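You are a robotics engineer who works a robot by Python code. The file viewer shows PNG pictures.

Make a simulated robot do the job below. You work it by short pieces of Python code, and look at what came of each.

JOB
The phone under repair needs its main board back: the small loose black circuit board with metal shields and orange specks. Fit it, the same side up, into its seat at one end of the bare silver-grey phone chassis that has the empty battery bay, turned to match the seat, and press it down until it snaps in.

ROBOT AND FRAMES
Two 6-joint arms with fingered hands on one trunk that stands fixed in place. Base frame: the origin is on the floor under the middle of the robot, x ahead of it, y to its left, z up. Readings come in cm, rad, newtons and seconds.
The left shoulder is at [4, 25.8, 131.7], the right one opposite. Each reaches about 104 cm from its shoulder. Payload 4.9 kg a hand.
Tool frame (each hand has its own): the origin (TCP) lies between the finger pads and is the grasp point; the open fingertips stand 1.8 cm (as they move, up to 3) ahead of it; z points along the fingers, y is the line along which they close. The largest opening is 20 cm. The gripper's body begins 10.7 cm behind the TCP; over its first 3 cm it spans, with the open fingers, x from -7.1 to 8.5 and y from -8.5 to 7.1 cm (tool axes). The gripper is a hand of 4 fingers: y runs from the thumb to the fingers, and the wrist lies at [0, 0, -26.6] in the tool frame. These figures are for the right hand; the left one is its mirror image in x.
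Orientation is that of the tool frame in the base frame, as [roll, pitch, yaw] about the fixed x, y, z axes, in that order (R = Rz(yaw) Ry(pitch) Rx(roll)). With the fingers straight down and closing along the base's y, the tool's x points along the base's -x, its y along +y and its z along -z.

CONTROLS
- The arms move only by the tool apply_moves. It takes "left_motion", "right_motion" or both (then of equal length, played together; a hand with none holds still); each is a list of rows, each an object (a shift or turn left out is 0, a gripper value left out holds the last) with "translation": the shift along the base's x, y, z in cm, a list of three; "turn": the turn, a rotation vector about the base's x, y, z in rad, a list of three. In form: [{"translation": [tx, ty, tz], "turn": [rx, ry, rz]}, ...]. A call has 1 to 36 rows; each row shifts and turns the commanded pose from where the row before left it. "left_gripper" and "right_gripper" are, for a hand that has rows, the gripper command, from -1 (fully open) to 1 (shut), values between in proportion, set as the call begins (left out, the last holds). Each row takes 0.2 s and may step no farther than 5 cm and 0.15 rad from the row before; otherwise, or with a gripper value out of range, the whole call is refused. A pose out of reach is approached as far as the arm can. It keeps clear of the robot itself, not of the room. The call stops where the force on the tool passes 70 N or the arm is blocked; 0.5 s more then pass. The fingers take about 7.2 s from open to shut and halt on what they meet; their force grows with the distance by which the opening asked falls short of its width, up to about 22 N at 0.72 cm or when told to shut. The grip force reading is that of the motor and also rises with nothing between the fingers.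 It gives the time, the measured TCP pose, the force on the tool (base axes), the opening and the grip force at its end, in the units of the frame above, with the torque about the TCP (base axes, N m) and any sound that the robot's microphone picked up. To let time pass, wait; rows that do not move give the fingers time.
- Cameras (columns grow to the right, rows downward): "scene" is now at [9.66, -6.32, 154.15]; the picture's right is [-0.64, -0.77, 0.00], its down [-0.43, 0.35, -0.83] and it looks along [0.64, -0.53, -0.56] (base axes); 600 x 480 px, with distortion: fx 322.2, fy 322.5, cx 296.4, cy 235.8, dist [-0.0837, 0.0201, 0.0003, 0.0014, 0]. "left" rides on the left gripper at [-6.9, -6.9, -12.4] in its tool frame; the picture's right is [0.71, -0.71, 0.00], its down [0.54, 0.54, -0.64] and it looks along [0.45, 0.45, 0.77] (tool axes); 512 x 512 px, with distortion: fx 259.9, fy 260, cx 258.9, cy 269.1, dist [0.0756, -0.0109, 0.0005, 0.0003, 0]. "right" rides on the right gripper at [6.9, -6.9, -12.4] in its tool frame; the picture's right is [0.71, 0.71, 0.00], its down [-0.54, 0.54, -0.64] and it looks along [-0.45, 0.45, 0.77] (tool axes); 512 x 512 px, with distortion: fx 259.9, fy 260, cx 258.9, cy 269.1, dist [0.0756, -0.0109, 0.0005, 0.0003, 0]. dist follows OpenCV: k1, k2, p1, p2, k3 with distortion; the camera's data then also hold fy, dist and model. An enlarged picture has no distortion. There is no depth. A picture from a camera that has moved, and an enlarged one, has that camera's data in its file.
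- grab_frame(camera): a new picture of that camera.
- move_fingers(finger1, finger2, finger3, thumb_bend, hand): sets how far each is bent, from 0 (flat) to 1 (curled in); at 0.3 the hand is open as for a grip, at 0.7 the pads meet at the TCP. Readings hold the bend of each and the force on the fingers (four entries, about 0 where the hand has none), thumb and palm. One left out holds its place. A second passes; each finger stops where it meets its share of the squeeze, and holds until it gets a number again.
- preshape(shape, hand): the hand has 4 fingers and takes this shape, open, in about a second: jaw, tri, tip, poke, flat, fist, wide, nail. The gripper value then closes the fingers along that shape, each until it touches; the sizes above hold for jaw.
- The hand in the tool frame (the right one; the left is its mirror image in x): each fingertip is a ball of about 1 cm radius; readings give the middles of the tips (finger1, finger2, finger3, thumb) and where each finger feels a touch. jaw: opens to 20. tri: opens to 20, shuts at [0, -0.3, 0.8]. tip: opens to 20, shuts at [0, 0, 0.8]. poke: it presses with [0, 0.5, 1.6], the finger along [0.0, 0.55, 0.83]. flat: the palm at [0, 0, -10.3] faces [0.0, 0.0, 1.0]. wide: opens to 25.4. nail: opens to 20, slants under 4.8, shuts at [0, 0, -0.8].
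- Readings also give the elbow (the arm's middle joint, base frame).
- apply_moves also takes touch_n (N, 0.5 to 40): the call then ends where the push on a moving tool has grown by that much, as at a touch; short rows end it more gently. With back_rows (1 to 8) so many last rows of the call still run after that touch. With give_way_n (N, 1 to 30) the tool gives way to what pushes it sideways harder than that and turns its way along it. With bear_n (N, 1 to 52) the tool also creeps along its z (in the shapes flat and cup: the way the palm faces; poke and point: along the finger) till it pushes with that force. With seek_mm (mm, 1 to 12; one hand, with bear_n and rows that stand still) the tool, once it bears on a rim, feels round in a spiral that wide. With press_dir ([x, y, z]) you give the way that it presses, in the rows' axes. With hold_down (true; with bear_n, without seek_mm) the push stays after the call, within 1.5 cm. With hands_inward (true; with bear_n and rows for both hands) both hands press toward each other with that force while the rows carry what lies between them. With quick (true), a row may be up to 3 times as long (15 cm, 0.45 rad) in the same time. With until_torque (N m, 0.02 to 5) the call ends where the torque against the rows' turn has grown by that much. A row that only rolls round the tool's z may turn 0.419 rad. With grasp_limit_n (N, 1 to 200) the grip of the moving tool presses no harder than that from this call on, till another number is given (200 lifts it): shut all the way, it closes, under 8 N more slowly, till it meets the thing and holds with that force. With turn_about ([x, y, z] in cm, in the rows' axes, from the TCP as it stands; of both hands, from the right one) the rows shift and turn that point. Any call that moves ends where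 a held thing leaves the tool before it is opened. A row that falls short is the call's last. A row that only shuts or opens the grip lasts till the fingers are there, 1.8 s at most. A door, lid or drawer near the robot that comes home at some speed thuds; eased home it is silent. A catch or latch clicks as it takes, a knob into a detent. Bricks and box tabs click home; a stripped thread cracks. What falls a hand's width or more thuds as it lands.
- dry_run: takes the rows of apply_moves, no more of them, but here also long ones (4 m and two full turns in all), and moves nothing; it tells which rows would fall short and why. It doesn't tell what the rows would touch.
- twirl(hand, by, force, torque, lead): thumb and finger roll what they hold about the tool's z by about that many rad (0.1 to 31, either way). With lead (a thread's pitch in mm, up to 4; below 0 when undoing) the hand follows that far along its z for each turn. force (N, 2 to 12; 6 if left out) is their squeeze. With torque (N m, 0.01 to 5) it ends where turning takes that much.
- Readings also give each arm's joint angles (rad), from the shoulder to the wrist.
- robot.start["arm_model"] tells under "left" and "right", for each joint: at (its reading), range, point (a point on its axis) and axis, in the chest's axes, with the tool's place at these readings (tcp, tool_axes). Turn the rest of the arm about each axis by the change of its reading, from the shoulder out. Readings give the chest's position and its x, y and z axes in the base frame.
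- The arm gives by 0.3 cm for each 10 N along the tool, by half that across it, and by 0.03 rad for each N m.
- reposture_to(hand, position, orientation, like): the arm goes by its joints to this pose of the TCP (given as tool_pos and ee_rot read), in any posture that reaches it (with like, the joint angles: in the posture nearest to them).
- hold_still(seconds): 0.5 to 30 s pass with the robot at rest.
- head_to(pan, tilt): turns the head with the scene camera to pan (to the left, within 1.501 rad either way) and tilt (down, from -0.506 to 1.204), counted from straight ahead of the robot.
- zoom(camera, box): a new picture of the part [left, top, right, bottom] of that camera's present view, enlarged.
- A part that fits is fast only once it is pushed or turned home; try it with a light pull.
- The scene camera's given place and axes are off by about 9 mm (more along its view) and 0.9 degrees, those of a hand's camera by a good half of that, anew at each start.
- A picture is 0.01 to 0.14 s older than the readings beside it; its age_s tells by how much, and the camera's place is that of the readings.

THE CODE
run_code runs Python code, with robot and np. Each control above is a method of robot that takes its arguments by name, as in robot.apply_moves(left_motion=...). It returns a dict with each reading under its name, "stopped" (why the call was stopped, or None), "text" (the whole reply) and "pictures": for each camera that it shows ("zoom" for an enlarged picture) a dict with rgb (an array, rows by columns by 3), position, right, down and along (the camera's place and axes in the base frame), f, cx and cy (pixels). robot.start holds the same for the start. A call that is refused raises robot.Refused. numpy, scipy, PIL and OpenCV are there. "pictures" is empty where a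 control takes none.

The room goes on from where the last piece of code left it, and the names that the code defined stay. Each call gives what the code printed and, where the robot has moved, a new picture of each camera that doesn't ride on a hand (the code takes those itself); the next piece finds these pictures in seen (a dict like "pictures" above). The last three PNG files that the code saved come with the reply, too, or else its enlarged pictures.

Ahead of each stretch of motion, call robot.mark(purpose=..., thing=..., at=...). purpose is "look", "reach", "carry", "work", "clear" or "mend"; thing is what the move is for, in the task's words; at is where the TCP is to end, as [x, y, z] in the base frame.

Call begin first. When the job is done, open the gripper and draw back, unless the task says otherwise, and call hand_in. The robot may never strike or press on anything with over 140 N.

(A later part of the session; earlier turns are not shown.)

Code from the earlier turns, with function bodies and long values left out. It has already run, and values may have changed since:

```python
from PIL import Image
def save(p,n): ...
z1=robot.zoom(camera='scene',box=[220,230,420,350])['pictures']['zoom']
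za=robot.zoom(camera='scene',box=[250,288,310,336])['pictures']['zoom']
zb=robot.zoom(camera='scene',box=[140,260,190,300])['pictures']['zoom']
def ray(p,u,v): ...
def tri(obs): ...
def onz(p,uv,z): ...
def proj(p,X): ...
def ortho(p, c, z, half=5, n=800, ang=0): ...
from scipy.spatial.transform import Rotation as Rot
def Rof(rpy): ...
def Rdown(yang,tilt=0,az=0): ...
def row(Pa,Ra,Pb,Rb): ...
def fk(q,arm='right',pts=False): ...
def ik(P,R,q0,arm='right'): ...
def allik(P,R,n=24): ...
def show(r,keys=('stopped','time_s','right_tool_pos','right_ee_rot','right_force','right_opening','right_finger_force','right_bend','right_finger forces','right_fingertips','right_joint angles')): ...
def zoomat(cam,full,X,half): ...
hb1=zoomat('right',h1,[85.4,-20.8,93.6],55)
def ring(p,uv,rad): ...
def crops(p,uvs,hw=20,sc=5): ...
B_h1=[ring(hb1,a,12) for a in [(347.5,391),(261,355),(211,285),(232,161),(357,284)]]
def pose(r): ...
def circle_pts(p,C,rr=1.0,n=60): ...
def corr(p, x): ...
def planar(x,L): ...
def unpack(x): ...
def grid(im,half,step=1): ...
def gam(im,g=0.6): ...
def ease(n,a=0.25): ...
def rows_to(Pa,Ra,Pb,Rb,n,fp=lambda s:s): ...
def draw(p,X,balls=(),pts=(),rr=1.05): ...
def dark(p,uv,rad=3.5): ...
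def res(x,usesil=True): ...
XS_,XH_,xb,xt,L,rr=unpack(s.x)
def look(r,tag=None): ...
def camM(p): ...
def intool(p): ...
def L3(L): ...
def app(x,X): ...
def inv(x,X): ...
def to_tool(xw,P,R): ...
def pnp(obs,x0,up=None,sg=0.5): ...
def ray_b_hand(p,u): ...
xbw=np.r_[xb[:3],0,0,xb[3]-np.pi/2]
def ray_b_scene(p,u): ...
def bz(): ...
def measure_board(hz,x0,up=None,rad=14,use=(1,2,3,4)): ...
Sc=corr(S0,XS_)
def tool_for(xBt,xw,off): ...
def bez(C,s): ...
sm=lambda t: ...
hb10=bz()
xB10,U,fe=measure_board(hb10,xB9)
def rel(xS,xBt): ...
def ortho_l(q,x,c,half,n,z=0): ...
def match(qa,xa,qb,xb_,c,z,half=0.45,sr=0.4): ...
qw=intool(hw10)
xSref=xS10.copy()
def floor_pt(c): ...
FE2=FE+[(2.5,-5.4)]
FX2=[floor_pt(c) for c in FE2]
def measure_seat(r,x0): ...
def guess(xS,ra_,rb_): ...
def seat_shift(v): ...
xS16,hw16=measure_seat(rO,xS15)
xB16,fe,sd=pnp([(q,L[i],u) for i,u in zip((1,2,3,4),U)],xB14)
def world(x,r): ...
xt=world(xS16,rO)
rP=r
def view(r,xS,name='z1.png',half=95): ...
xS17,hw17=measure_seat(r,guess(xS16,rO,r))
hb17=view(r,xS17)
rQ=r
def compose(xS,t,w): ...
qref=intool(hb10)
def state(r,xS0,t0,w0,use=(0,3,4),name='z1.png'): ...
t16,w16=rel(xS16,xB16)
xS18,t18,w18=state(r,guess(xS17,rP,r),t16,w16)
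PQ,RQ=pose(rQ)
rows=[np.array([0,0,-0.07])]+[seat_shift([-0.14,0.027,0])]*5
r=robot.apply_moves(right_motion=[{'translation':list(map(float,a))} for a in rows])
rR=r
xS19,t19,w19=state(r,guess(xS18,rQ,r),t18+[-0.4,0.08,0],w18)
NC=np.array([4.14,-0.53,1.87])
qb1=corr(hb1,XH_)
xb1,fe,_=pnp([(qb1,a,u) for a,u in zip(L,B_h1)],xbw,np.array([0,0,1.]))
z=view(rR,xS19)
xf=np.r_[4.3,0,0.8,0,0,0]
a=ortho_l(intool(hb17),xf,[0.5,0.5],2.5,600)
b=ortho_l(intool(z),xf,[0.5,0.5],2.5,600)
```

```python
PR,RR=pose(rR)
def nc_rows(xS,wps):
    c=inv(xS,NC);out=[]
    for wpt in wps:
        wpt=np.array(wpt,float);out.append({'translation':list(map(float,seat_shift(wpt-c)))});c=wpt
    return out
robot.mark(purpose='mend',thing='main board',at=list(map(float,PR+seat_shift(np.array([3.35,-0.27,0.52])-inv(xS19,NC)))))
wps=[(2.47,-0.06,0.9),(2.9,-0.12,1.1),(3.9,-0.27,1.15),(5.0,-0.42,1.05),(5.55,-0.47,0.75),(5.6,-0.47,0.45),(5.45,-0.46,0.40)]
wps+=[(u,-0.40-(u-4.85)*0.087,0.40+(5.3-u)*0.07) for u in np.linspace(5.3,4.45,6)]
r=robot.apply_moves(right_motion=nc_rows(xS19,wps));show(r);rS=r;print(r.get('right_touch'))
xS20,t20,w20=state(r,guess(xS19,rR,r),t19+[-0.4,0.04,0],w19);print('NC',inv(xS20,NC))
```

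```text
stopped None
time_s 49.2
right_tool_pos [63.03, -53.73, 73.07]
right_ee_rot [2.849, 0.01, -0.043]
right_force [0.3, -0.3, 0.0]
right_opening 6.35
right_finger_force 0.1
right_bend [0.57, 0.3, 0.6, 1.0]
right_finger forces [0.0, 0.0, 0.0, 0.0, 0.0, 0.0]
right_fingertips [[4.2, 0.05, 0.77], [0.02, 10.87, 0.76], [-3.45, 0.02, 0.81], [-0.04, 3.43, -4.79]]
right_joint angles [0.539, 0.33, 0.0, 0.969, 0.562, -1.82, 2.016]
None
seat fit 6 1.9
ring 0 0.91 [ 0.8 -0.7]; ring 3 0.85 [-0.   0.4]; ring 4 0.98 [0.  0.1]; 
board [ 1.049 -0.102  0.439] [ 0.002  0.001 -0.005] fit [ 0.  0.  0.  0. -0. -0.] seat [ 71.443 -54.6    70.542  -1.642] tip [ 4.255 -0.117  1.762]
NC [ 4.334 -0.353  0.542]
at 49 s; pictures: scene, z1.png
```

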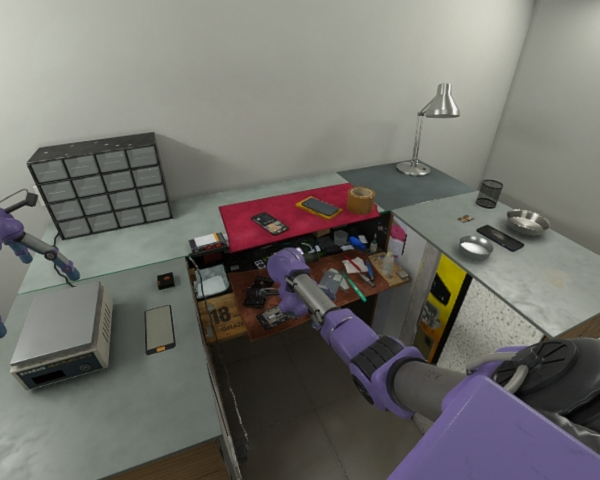

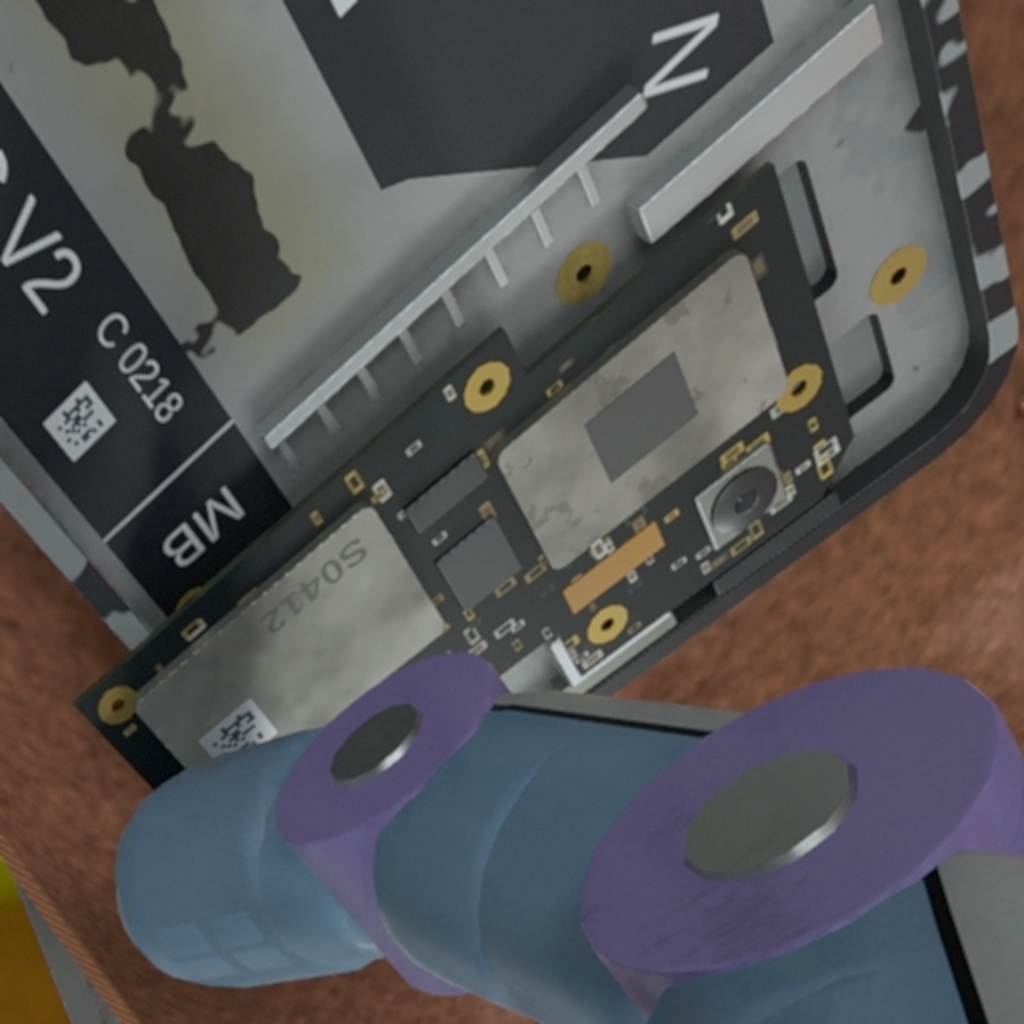

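```python
r=robot.apply_moves(right_motion=[{'translation':list(map(float,seat_shift([-0.16,0.02,-0.005])))}]*4);print(r['stopped'],r['right_finger forces'],r.get('right_touch'));rT=r
xS21,t21,w21=state(r,guess(xS20,rS,r),t20+[-0.6,0.07,-0.03],w20);print('NC',inv(xS21,NC))
```

```text
None [0.1, 0.1, 0.0, 0.0, 0.0, 0.0] None
seat fit 6 1.7
ring 0 0.91 [ 0.8 -0.7]; ring 3 0.85 [-0.2  0.4]; ring 4 0.98 [0.  0.2]; 
board [ 0.531 -0.082  0.389] [-0.005  0.005 -0.005] fit [-0. -0.  0.  0.  0.  0.] seat [ 71.507 -54.661  70.606  -1.638] tip [ 3.68  -0.07   1.717]
NC [ 3.76  -0.304  0.497]
at 51 s; pictures: scene, z1.png
```

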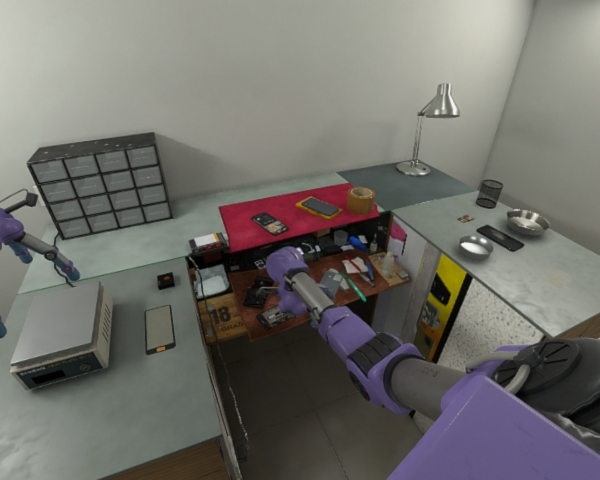

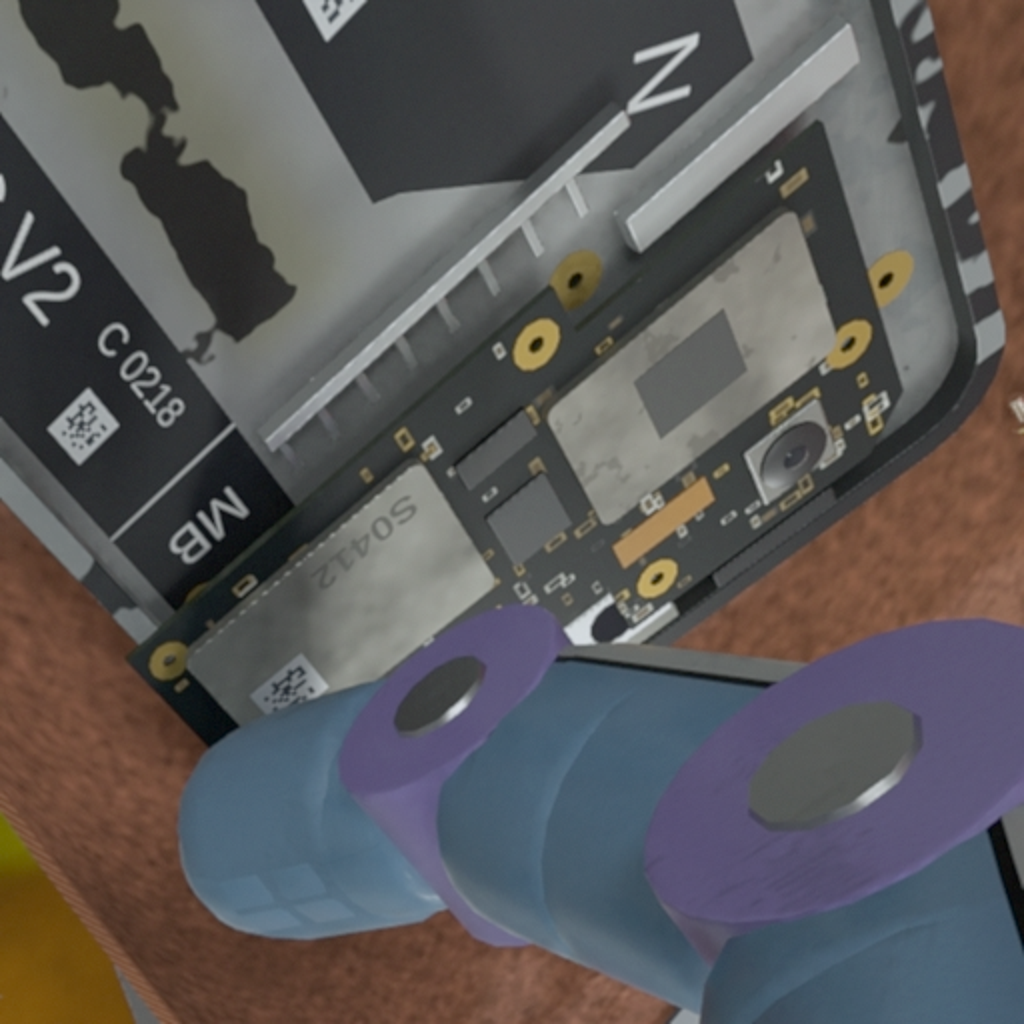

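```python
r=robot.apply_moves(right_motion=[{'translation':list(map(float,seat_shift([-0.135,0.025,0])))}]*4);print(r['stopped'],r['right_finger forces'],r.get('right_touch'));rU=r
xS22,t22,w22=state(r,guess(xS21,rT,r),np.array([0.05,0,0.3]),w21);print('NC',inv(xS22,NC))
```

```text
None [0.0, 0.1, 0.0, 0.0, 0.0, 0.1] None
seat fit 6 1.1
ring 0 0.93 [ 0.4 -0.2]; ring 3 0.88 [-0.2  0.5]; ring 4 0.98 [-0.   0.2]; 
board [-0.005  0.003  0.205] [-0.006  0.005 -0.031] fit [ 0. -0. -0.  0.  0. -0.] seat [ 71.505 -54.656  70.611  -1.638] tip [3.16  0.036 1.699]
NC [ 3.239 -0.2    0.479]
at 52 s; pictures: scene, z1.png
```

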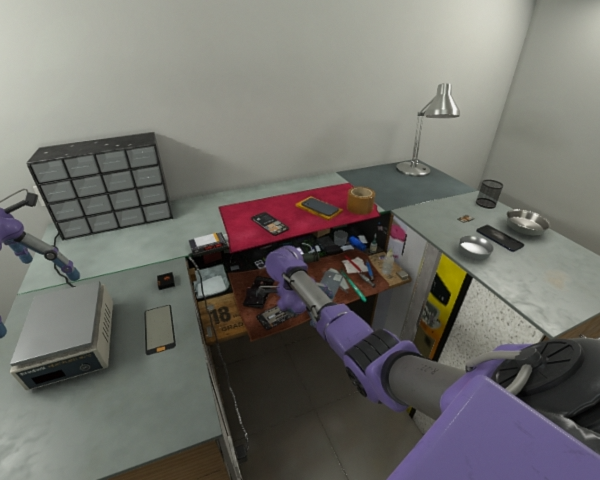

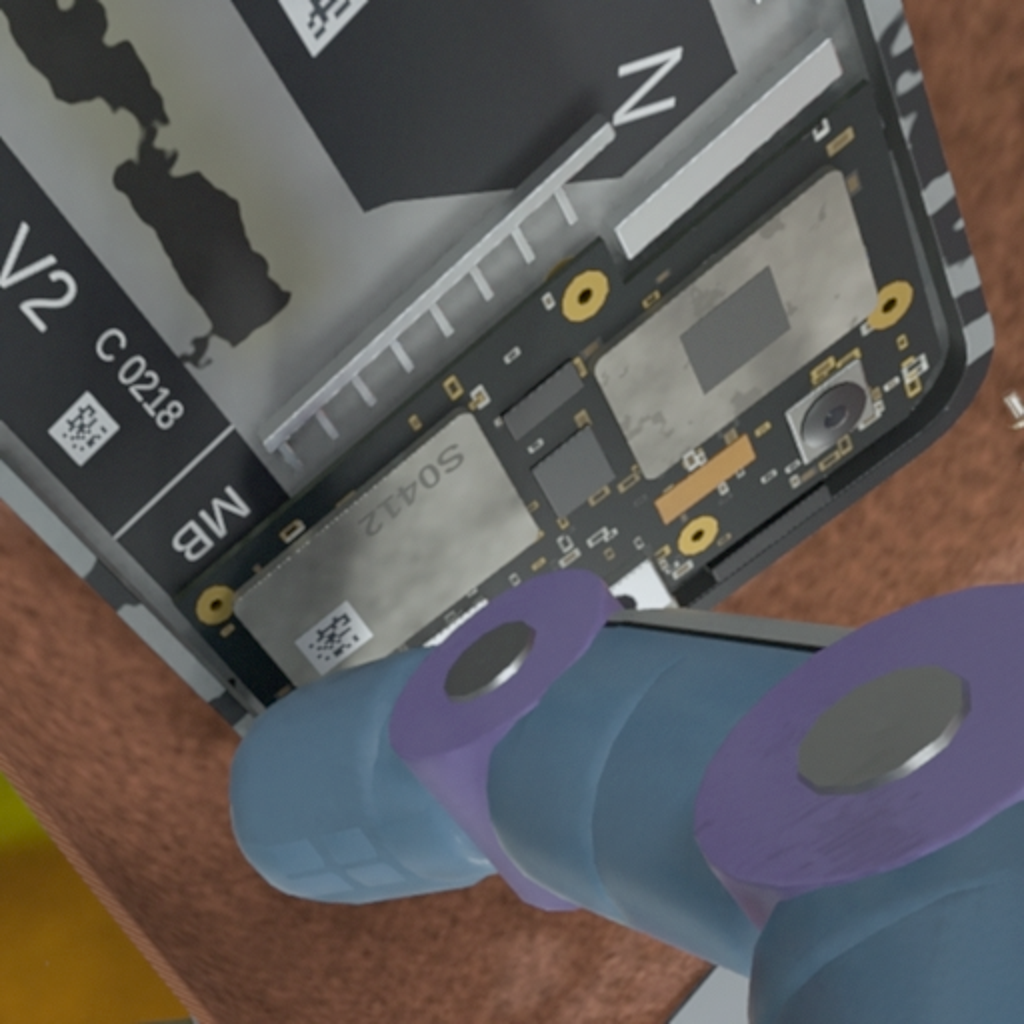

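```python
PU,RU=pose(rU)
robot.mark(purpose='work',thing='main board',at=list(map(float,PU+seat_shift(np.array([0.5,-0.2,0.0])-inv(xS22,NC)))))
wps=[(3.15,-0.2,0.85),(2.7,-0.2,1.0),(2.2,-0.2,1.05),(1.7,-0.2,1.05),(1.2,-0.2,1.0),(0.75,-0.2,0.88),(0.52,-0.2,0.7),(0.5,-0.2,0.55)]+[(0.5,-0.2,z) for z in np.arange(0.46,-0.4,-0.09)]
r=robot.apply_moves(right_motion=nc_rows(xS22,wps),touch_n=10);show(r);rV=r;print(r.get('right_touch'))
print([l for l in r['text'].split('\n') if not l.startswith(('left_','right_','chest','head','time'))])
xS23,t23,w23=state(r,guess(xS22,rU,r),np.array([0.0,0,0.15]),w22,use=(3,4,0));print('NC',inv(xS23,NC))
```

```text
stopped stopped in row 18 (right hand): the force on the tool changed by as much as was asked; the commanded pose now lies on the row's line, as far along as the tool got
time_s 56.3
right_tool_pos [67.14, -54.18, 72.78]
right_ee_rot [2.846, -0.005, -0.043]
right_force [1.7, 0.0, 3.6]
right_opening 6.62
right_finger_force 1.6
right_bend [0.55, 0.3, 0.6, 0.99]
right_finger forces [3.7, 0.0, 0.0, 0.1, 0.0, 0.0]
right_fingertips [[4.59, -0.11, 0.91], [0.02, 10.87, 0.76], [-3.45, 0.02, 0.81], [0.03, 3.49, -4.84]]
right_joint angles [0.707, 0.3, 0.0, 0.702, 0.433, -1.658, 1.932]
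[[4.51, -0.67, 1.94], None, None, None]
["right joints allow a turn about the tool's z of: [1.047, -4.887]", 'heard: snap', "stopped in row 18 (right hand): the force on the tool changed by as much as was asked; the commanded pose now lies on the row's line, as far along as the tool got"]
seat fit 8 1.3
ring 3 0.95 [-0.1  0.1]; ring 4 0.86 [0. 0.]; ring 0 0.67 [-5.2 -0.3]; 
board [ 0.124  0.04  -0.668] [-0.336 -0.06  -0.101] fit [-0. -0.  0.  0.  0.  0.] seat [ 70.524 -54.579  70.765  -1.744] tip [-1.179 -0.248  1.131]
touch [-1.07  -0.472 -0.017]
NC [-0.718 -0.311  0.09 ]
at 57 s; pictures: scene, z1.png
```

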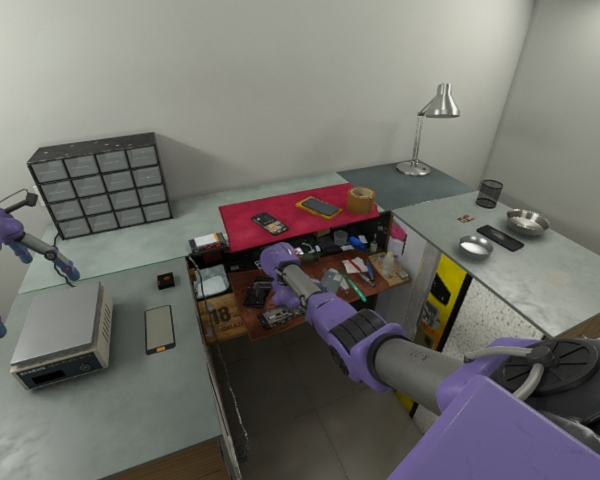

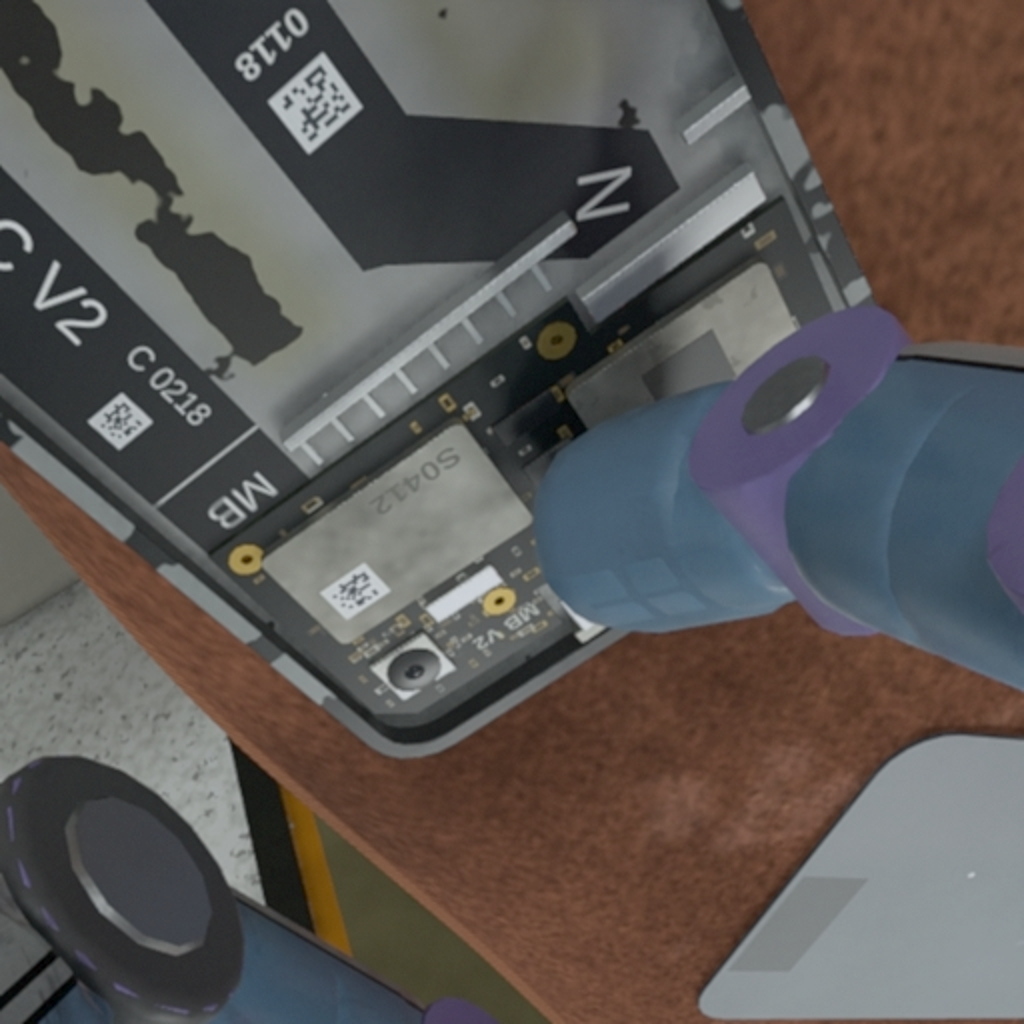

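```python
xS23,t23,w23=state(rV,xS23,np.array([0.0,0,0.12]),np.zeros(3),use=(2,3,4))
h=robot.grab_frame(camera='right')['pictures']['right'];save(h,'z2.png')
hw=zoomat('right',intool(h),app(xS23,[0,-3.6])[0],105);qq=intool(hw)
ms=[match(qw,xSref,qq,xS23,c,0,sr=0.2) for c in FE2];obs=[(qq,X,m[0]) for X,m in zip(FX2,ms) if m[1]>0.8]
x,fe,sd=pnp(obs,xS23,None,0.3);print(fe.round(1),world(x,rV),'normal',pose(rV)[1].apply(Rot.from_rotvec(x[3:]).apply([0,0,1])))
sw=zoomat('scene',Sc,xt[:3]+[0,5,0],40);save(sw,'z3.png')
```

```text
seat fit 8 1.2
ring 2 0.98 [-0.   0.2]; ring 3 0.95 [-0.1  0.1]; ring 4 0.86 [-0.1  0.1]; 
board [-0.02  -0.03   0.133] [-0.     0.004 -0.028] fit [ 0.  0.  0. -0. -0. -0.] seat [ 70.519 -54.576  70.676  -1.743] tip [-1.185 -0.245  1.22 ]
touch [-1.077 -0.469  0.071]
[-0.1  0.1 -0.2 -0.  -0.3  0.1 -0.2  0.2  0.1 -0.2  0.2 -0.1 -0.   0.   0.4 -0.1] [ 70.526 -54.572  70.682  -1.742] normal [-0.008  0.     1.   ]
at 57 s; pictures: z1.png, z2.png, z3.png
```

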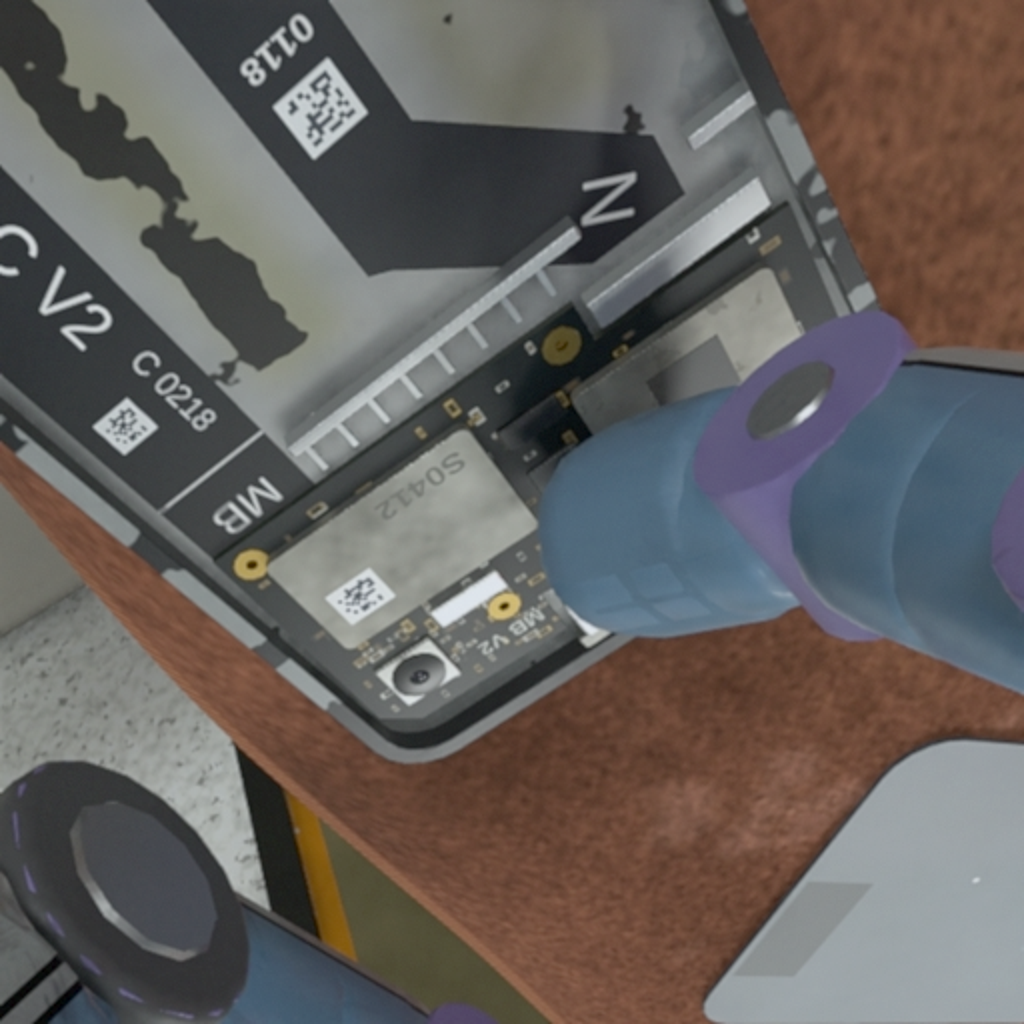

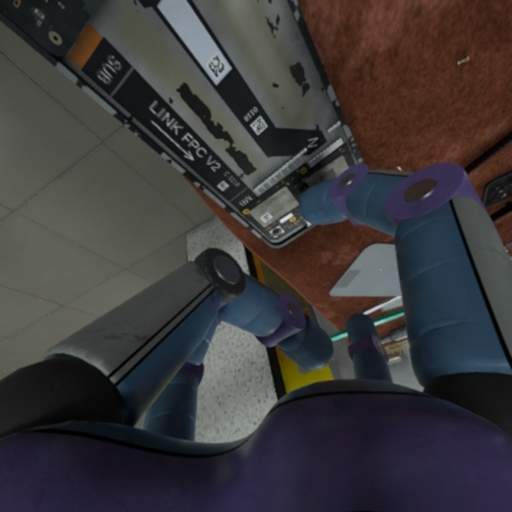

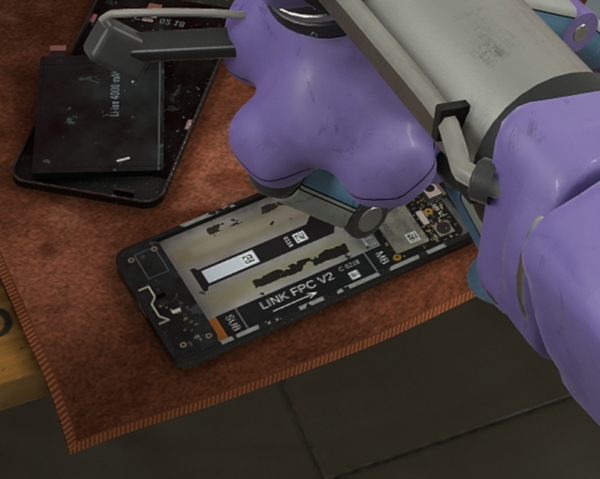

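```python
PV,RV=pose(rV)
rows=[[0.2,0,0.15],[0.15,0,0.35],[0,0,1.0],[0,0,1.5],[0,0,1.0]]
robot.mark(purpose='clear',thing='main board',at=list(map(float,PV+np.sum(rows,0))))
r=robot.apply_moves(right_motion=[{'translation':a} for a in rows]);show(r);rW=r
print([l for l in r['text'].split('\n') if not l.startswith(('left_','right_','chest','head','time'))])
xS24,t24,w24=state(r,guess(xS23,rV,r),t23,w23,use=(0,1,2,3,4))
z=view(r,xS24,half=70);Image.fromarray(grid(gam(ortho_l(intool(z),xS24,[0,0],5,1000,z=0.13)),5)[150:850]).save('z2.png')
```

```text
stopped None
time_s 58.6
right_tool_pos [67.29, -54.32, 76.6]
right_ee_rot [2.851, 0.008, -0.046]
right_force [0.0, -0.3, 0.3]
right_opening 6.41
right_finger_force 0.0
right_bend [0.57, 0.3, 0.6, 0.99]
right_finger forces [0.1, 0.1, 0.0, 0.1, 0.0, 0.0]
right_fingertips [[4.17, 0.02, 0.76], [0.02, 10.87, 0.76], [-3.45, 0.02, 0.81], [-0.02, 3.56, -4.9]]
right_joint angles [0.696, 0.316, 0.0, 0.813, 0.518, -1.808, 1.979]
["right joints allow a turn about the tool's z of: [0.873, -4.887]"]
seat fit 8 0.8
ring 0 0.95 [-0.2 -0. ]; ring 1 0.98 [-0.   0.1]; ring 2 0.97 [0.1 0.3]; ring 3 0.96 [0.  0.3]; ring 4 0.98 [0.  0.1]; 
board [-0.009 -0.014  0.124] [-0.    -0.    -0.031] fit [ 0.   0.1  0.1 -0.1 -0.2  0.1  0.1  0.1 -0.1 -0.1] seat [ 71.389 -54.627  70.583  -1.657] tip [-0.063  0.117  5.261]
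at 59 s; pictures: scene, z1.png, z2.png
```

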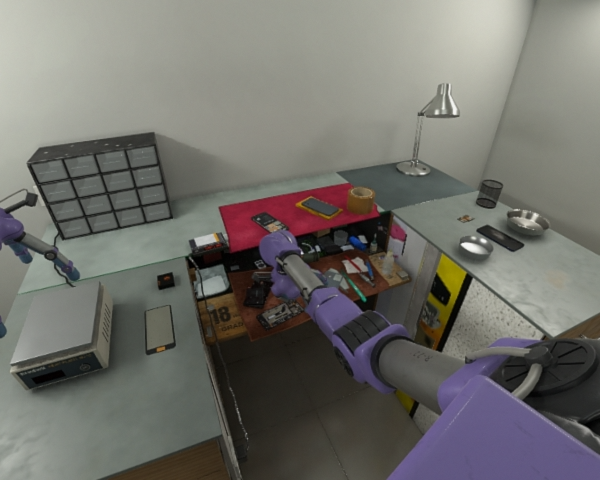

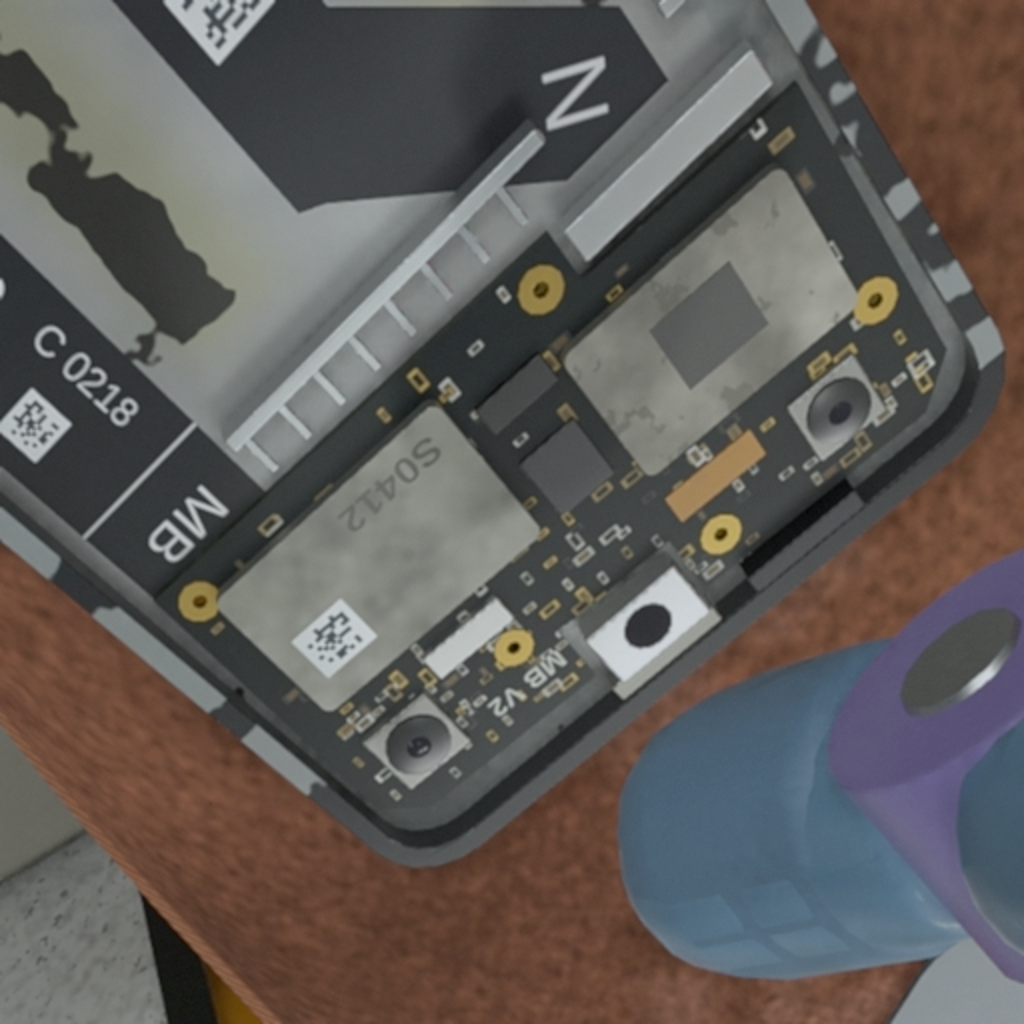

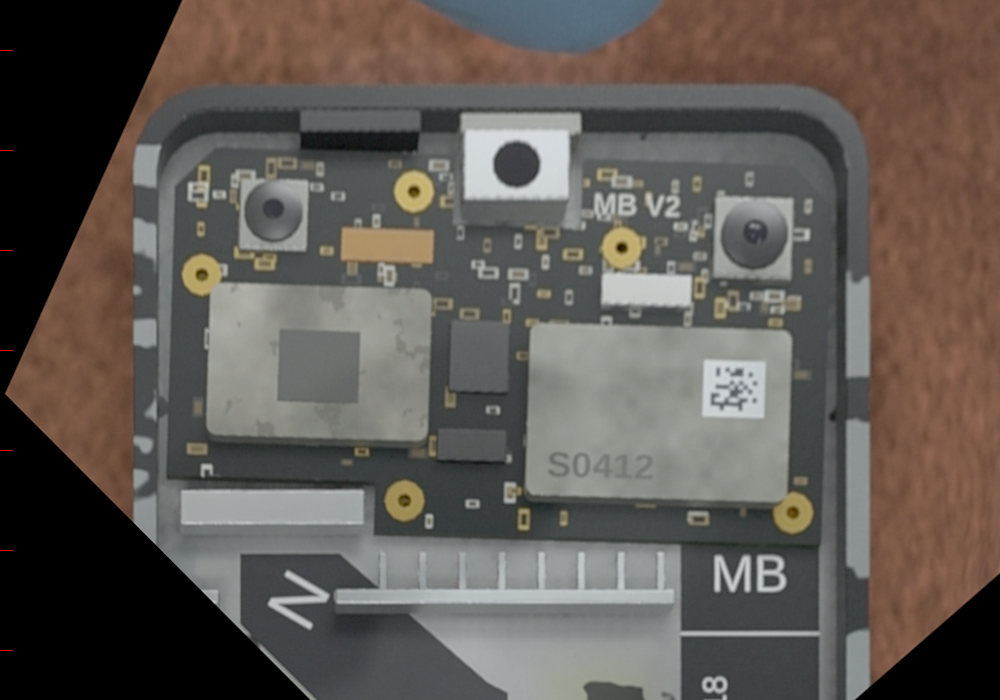

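```python
PW,RW=pose(rW);Pend=np.array([60,-57,96.])
rows=rows_to(PW,RW,Pend,RW,10)
dr=robot.dry_run(right_motion=rows)['text'];print(dr)
if 'every row is in reach' in dr:
    robot.mark(purpose='clear',thing='main board',at=list(map(float,Pend)))
    r=robot.apply_moves(right_motion=rows,right_gripper=-1);show(r);rX=r
    print([l for l in r['text'].split('\n') if not l.startswith(('left_','right_','chest','head','time'))])
    h=robot.grab_frame(camera='right')['pictures']['right'];save(h,'z1.png')
    z=zoomat('right',corr(h,XH_),[71.5,-50,70.5],60);save(z,'z2.png')
```

```text
every row is in reach
right fingertips at the last pose, as now bent (base frame): [[64.2, -57.3, 95.2], [59.6, -67.6, 98.4], [56.5, -57.0, 95.3], [60.0, -58.8, 101.7]]
stopped None
time_s 61.0
right_tool_pos [60.02, -57.02, 96.06]
right_ee_rot [2.851, 0.008, -0.044]
right_force [0.4, -0.5, -0.1]
right_opening 19.92
right_finger_force 0.1
right_bend [0.0, 0.3, 0.0, 0.3]
right_finger forces [0.1, 0.0, 0.0, 0.0, 0.1, 0.1]
right_fingertips [[14.62, -0.06, -1.28], [-0.05, 11.0, 0.82], [-14.64, 0.02, -1.31], [-0.06, -11.04, 0.77]]
right_joint angles [0.562, 0.545, 0.0, 1.45, 1.325, -2.686, 2.538]
["right joints allow a turn about the tool's z of: [0.349, -5.411]"]
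at 61 s; pictures: scene, z1.png, z2.png
```

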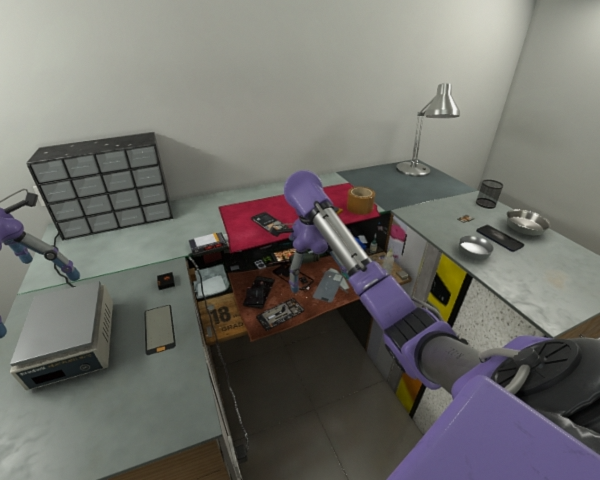

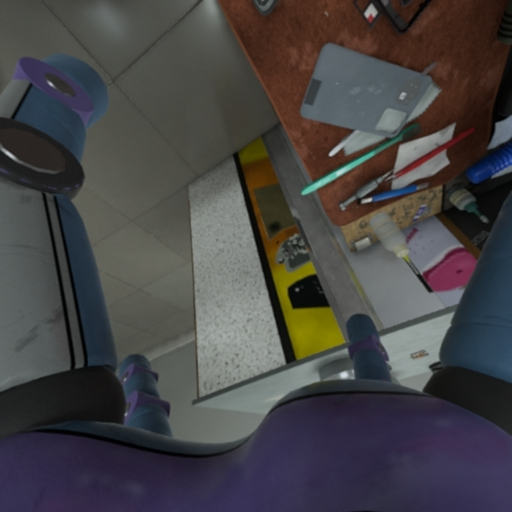

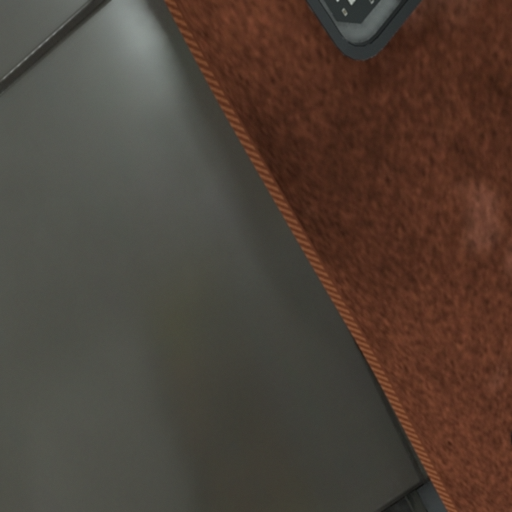

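```python
a=robot.zoom(camera='scene',box=[250,288,310,336])['pictures']['zoom'];Image.fromarray(np.hstack([za['rgb'],a['rgb']])).save('z1.png')
a=robot.zoom(camera='scene',box=[220,230,420,350])['pictures']['zoom'];Image.fromarray(np.hstack([z1['rgb'],a['rgb']])).save('z2.png')
a=robot.zoom(camera='scene',box=[140,260,190,300])['pictures']['zoom'];Image.fromarray(np.hstack([zb['rgb'],a['rgb']])).save('z3.png')
```

```text
at 61 s; pictures: z1.png, z2.png, z3.png
```

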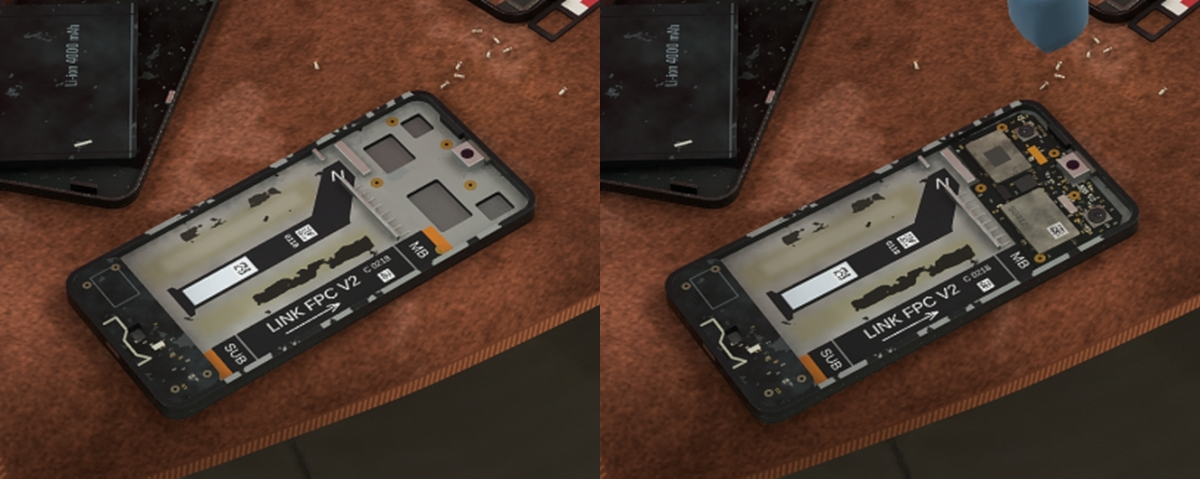

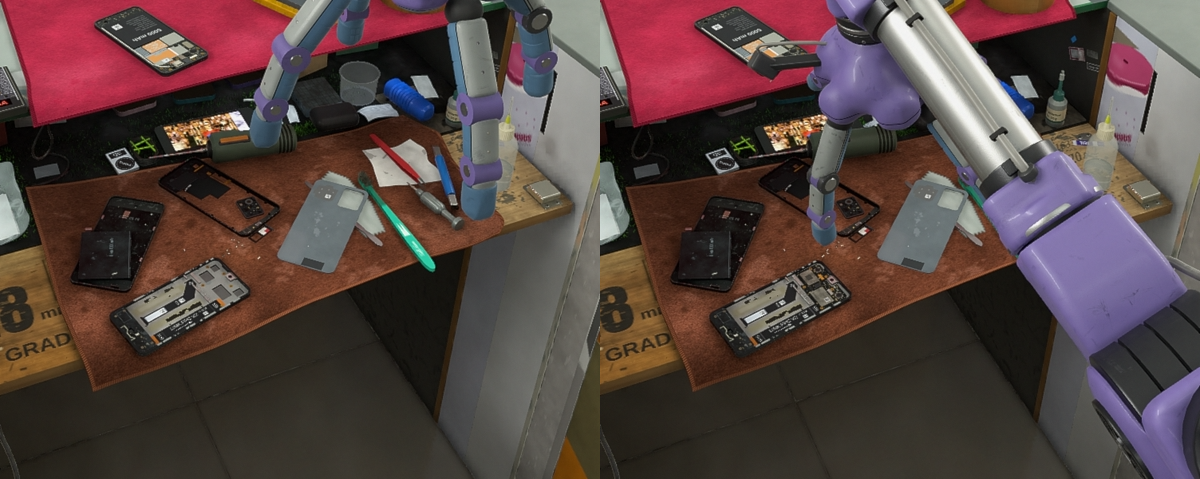

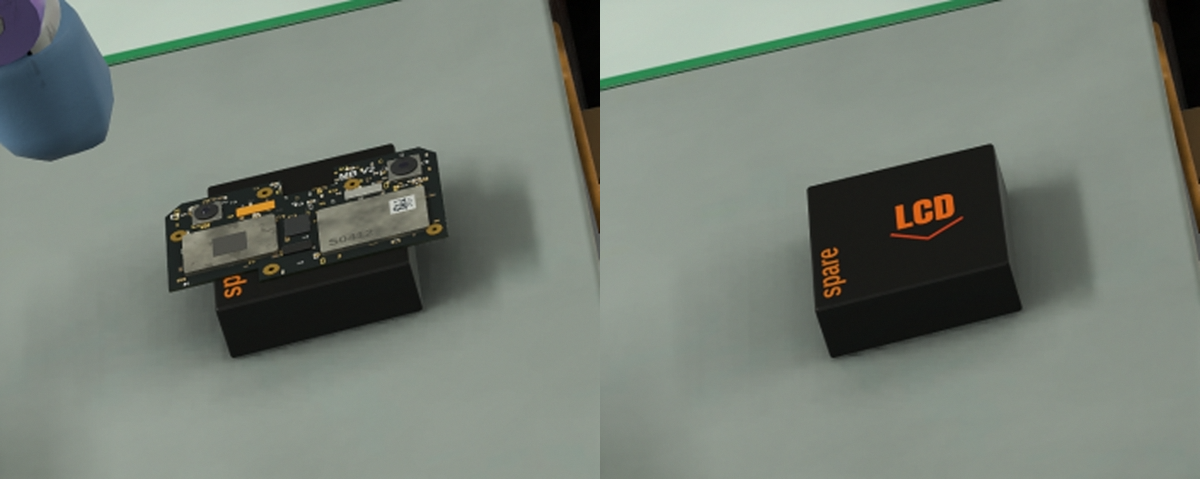

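Request:
hand_in()

```text
Handed in.
```

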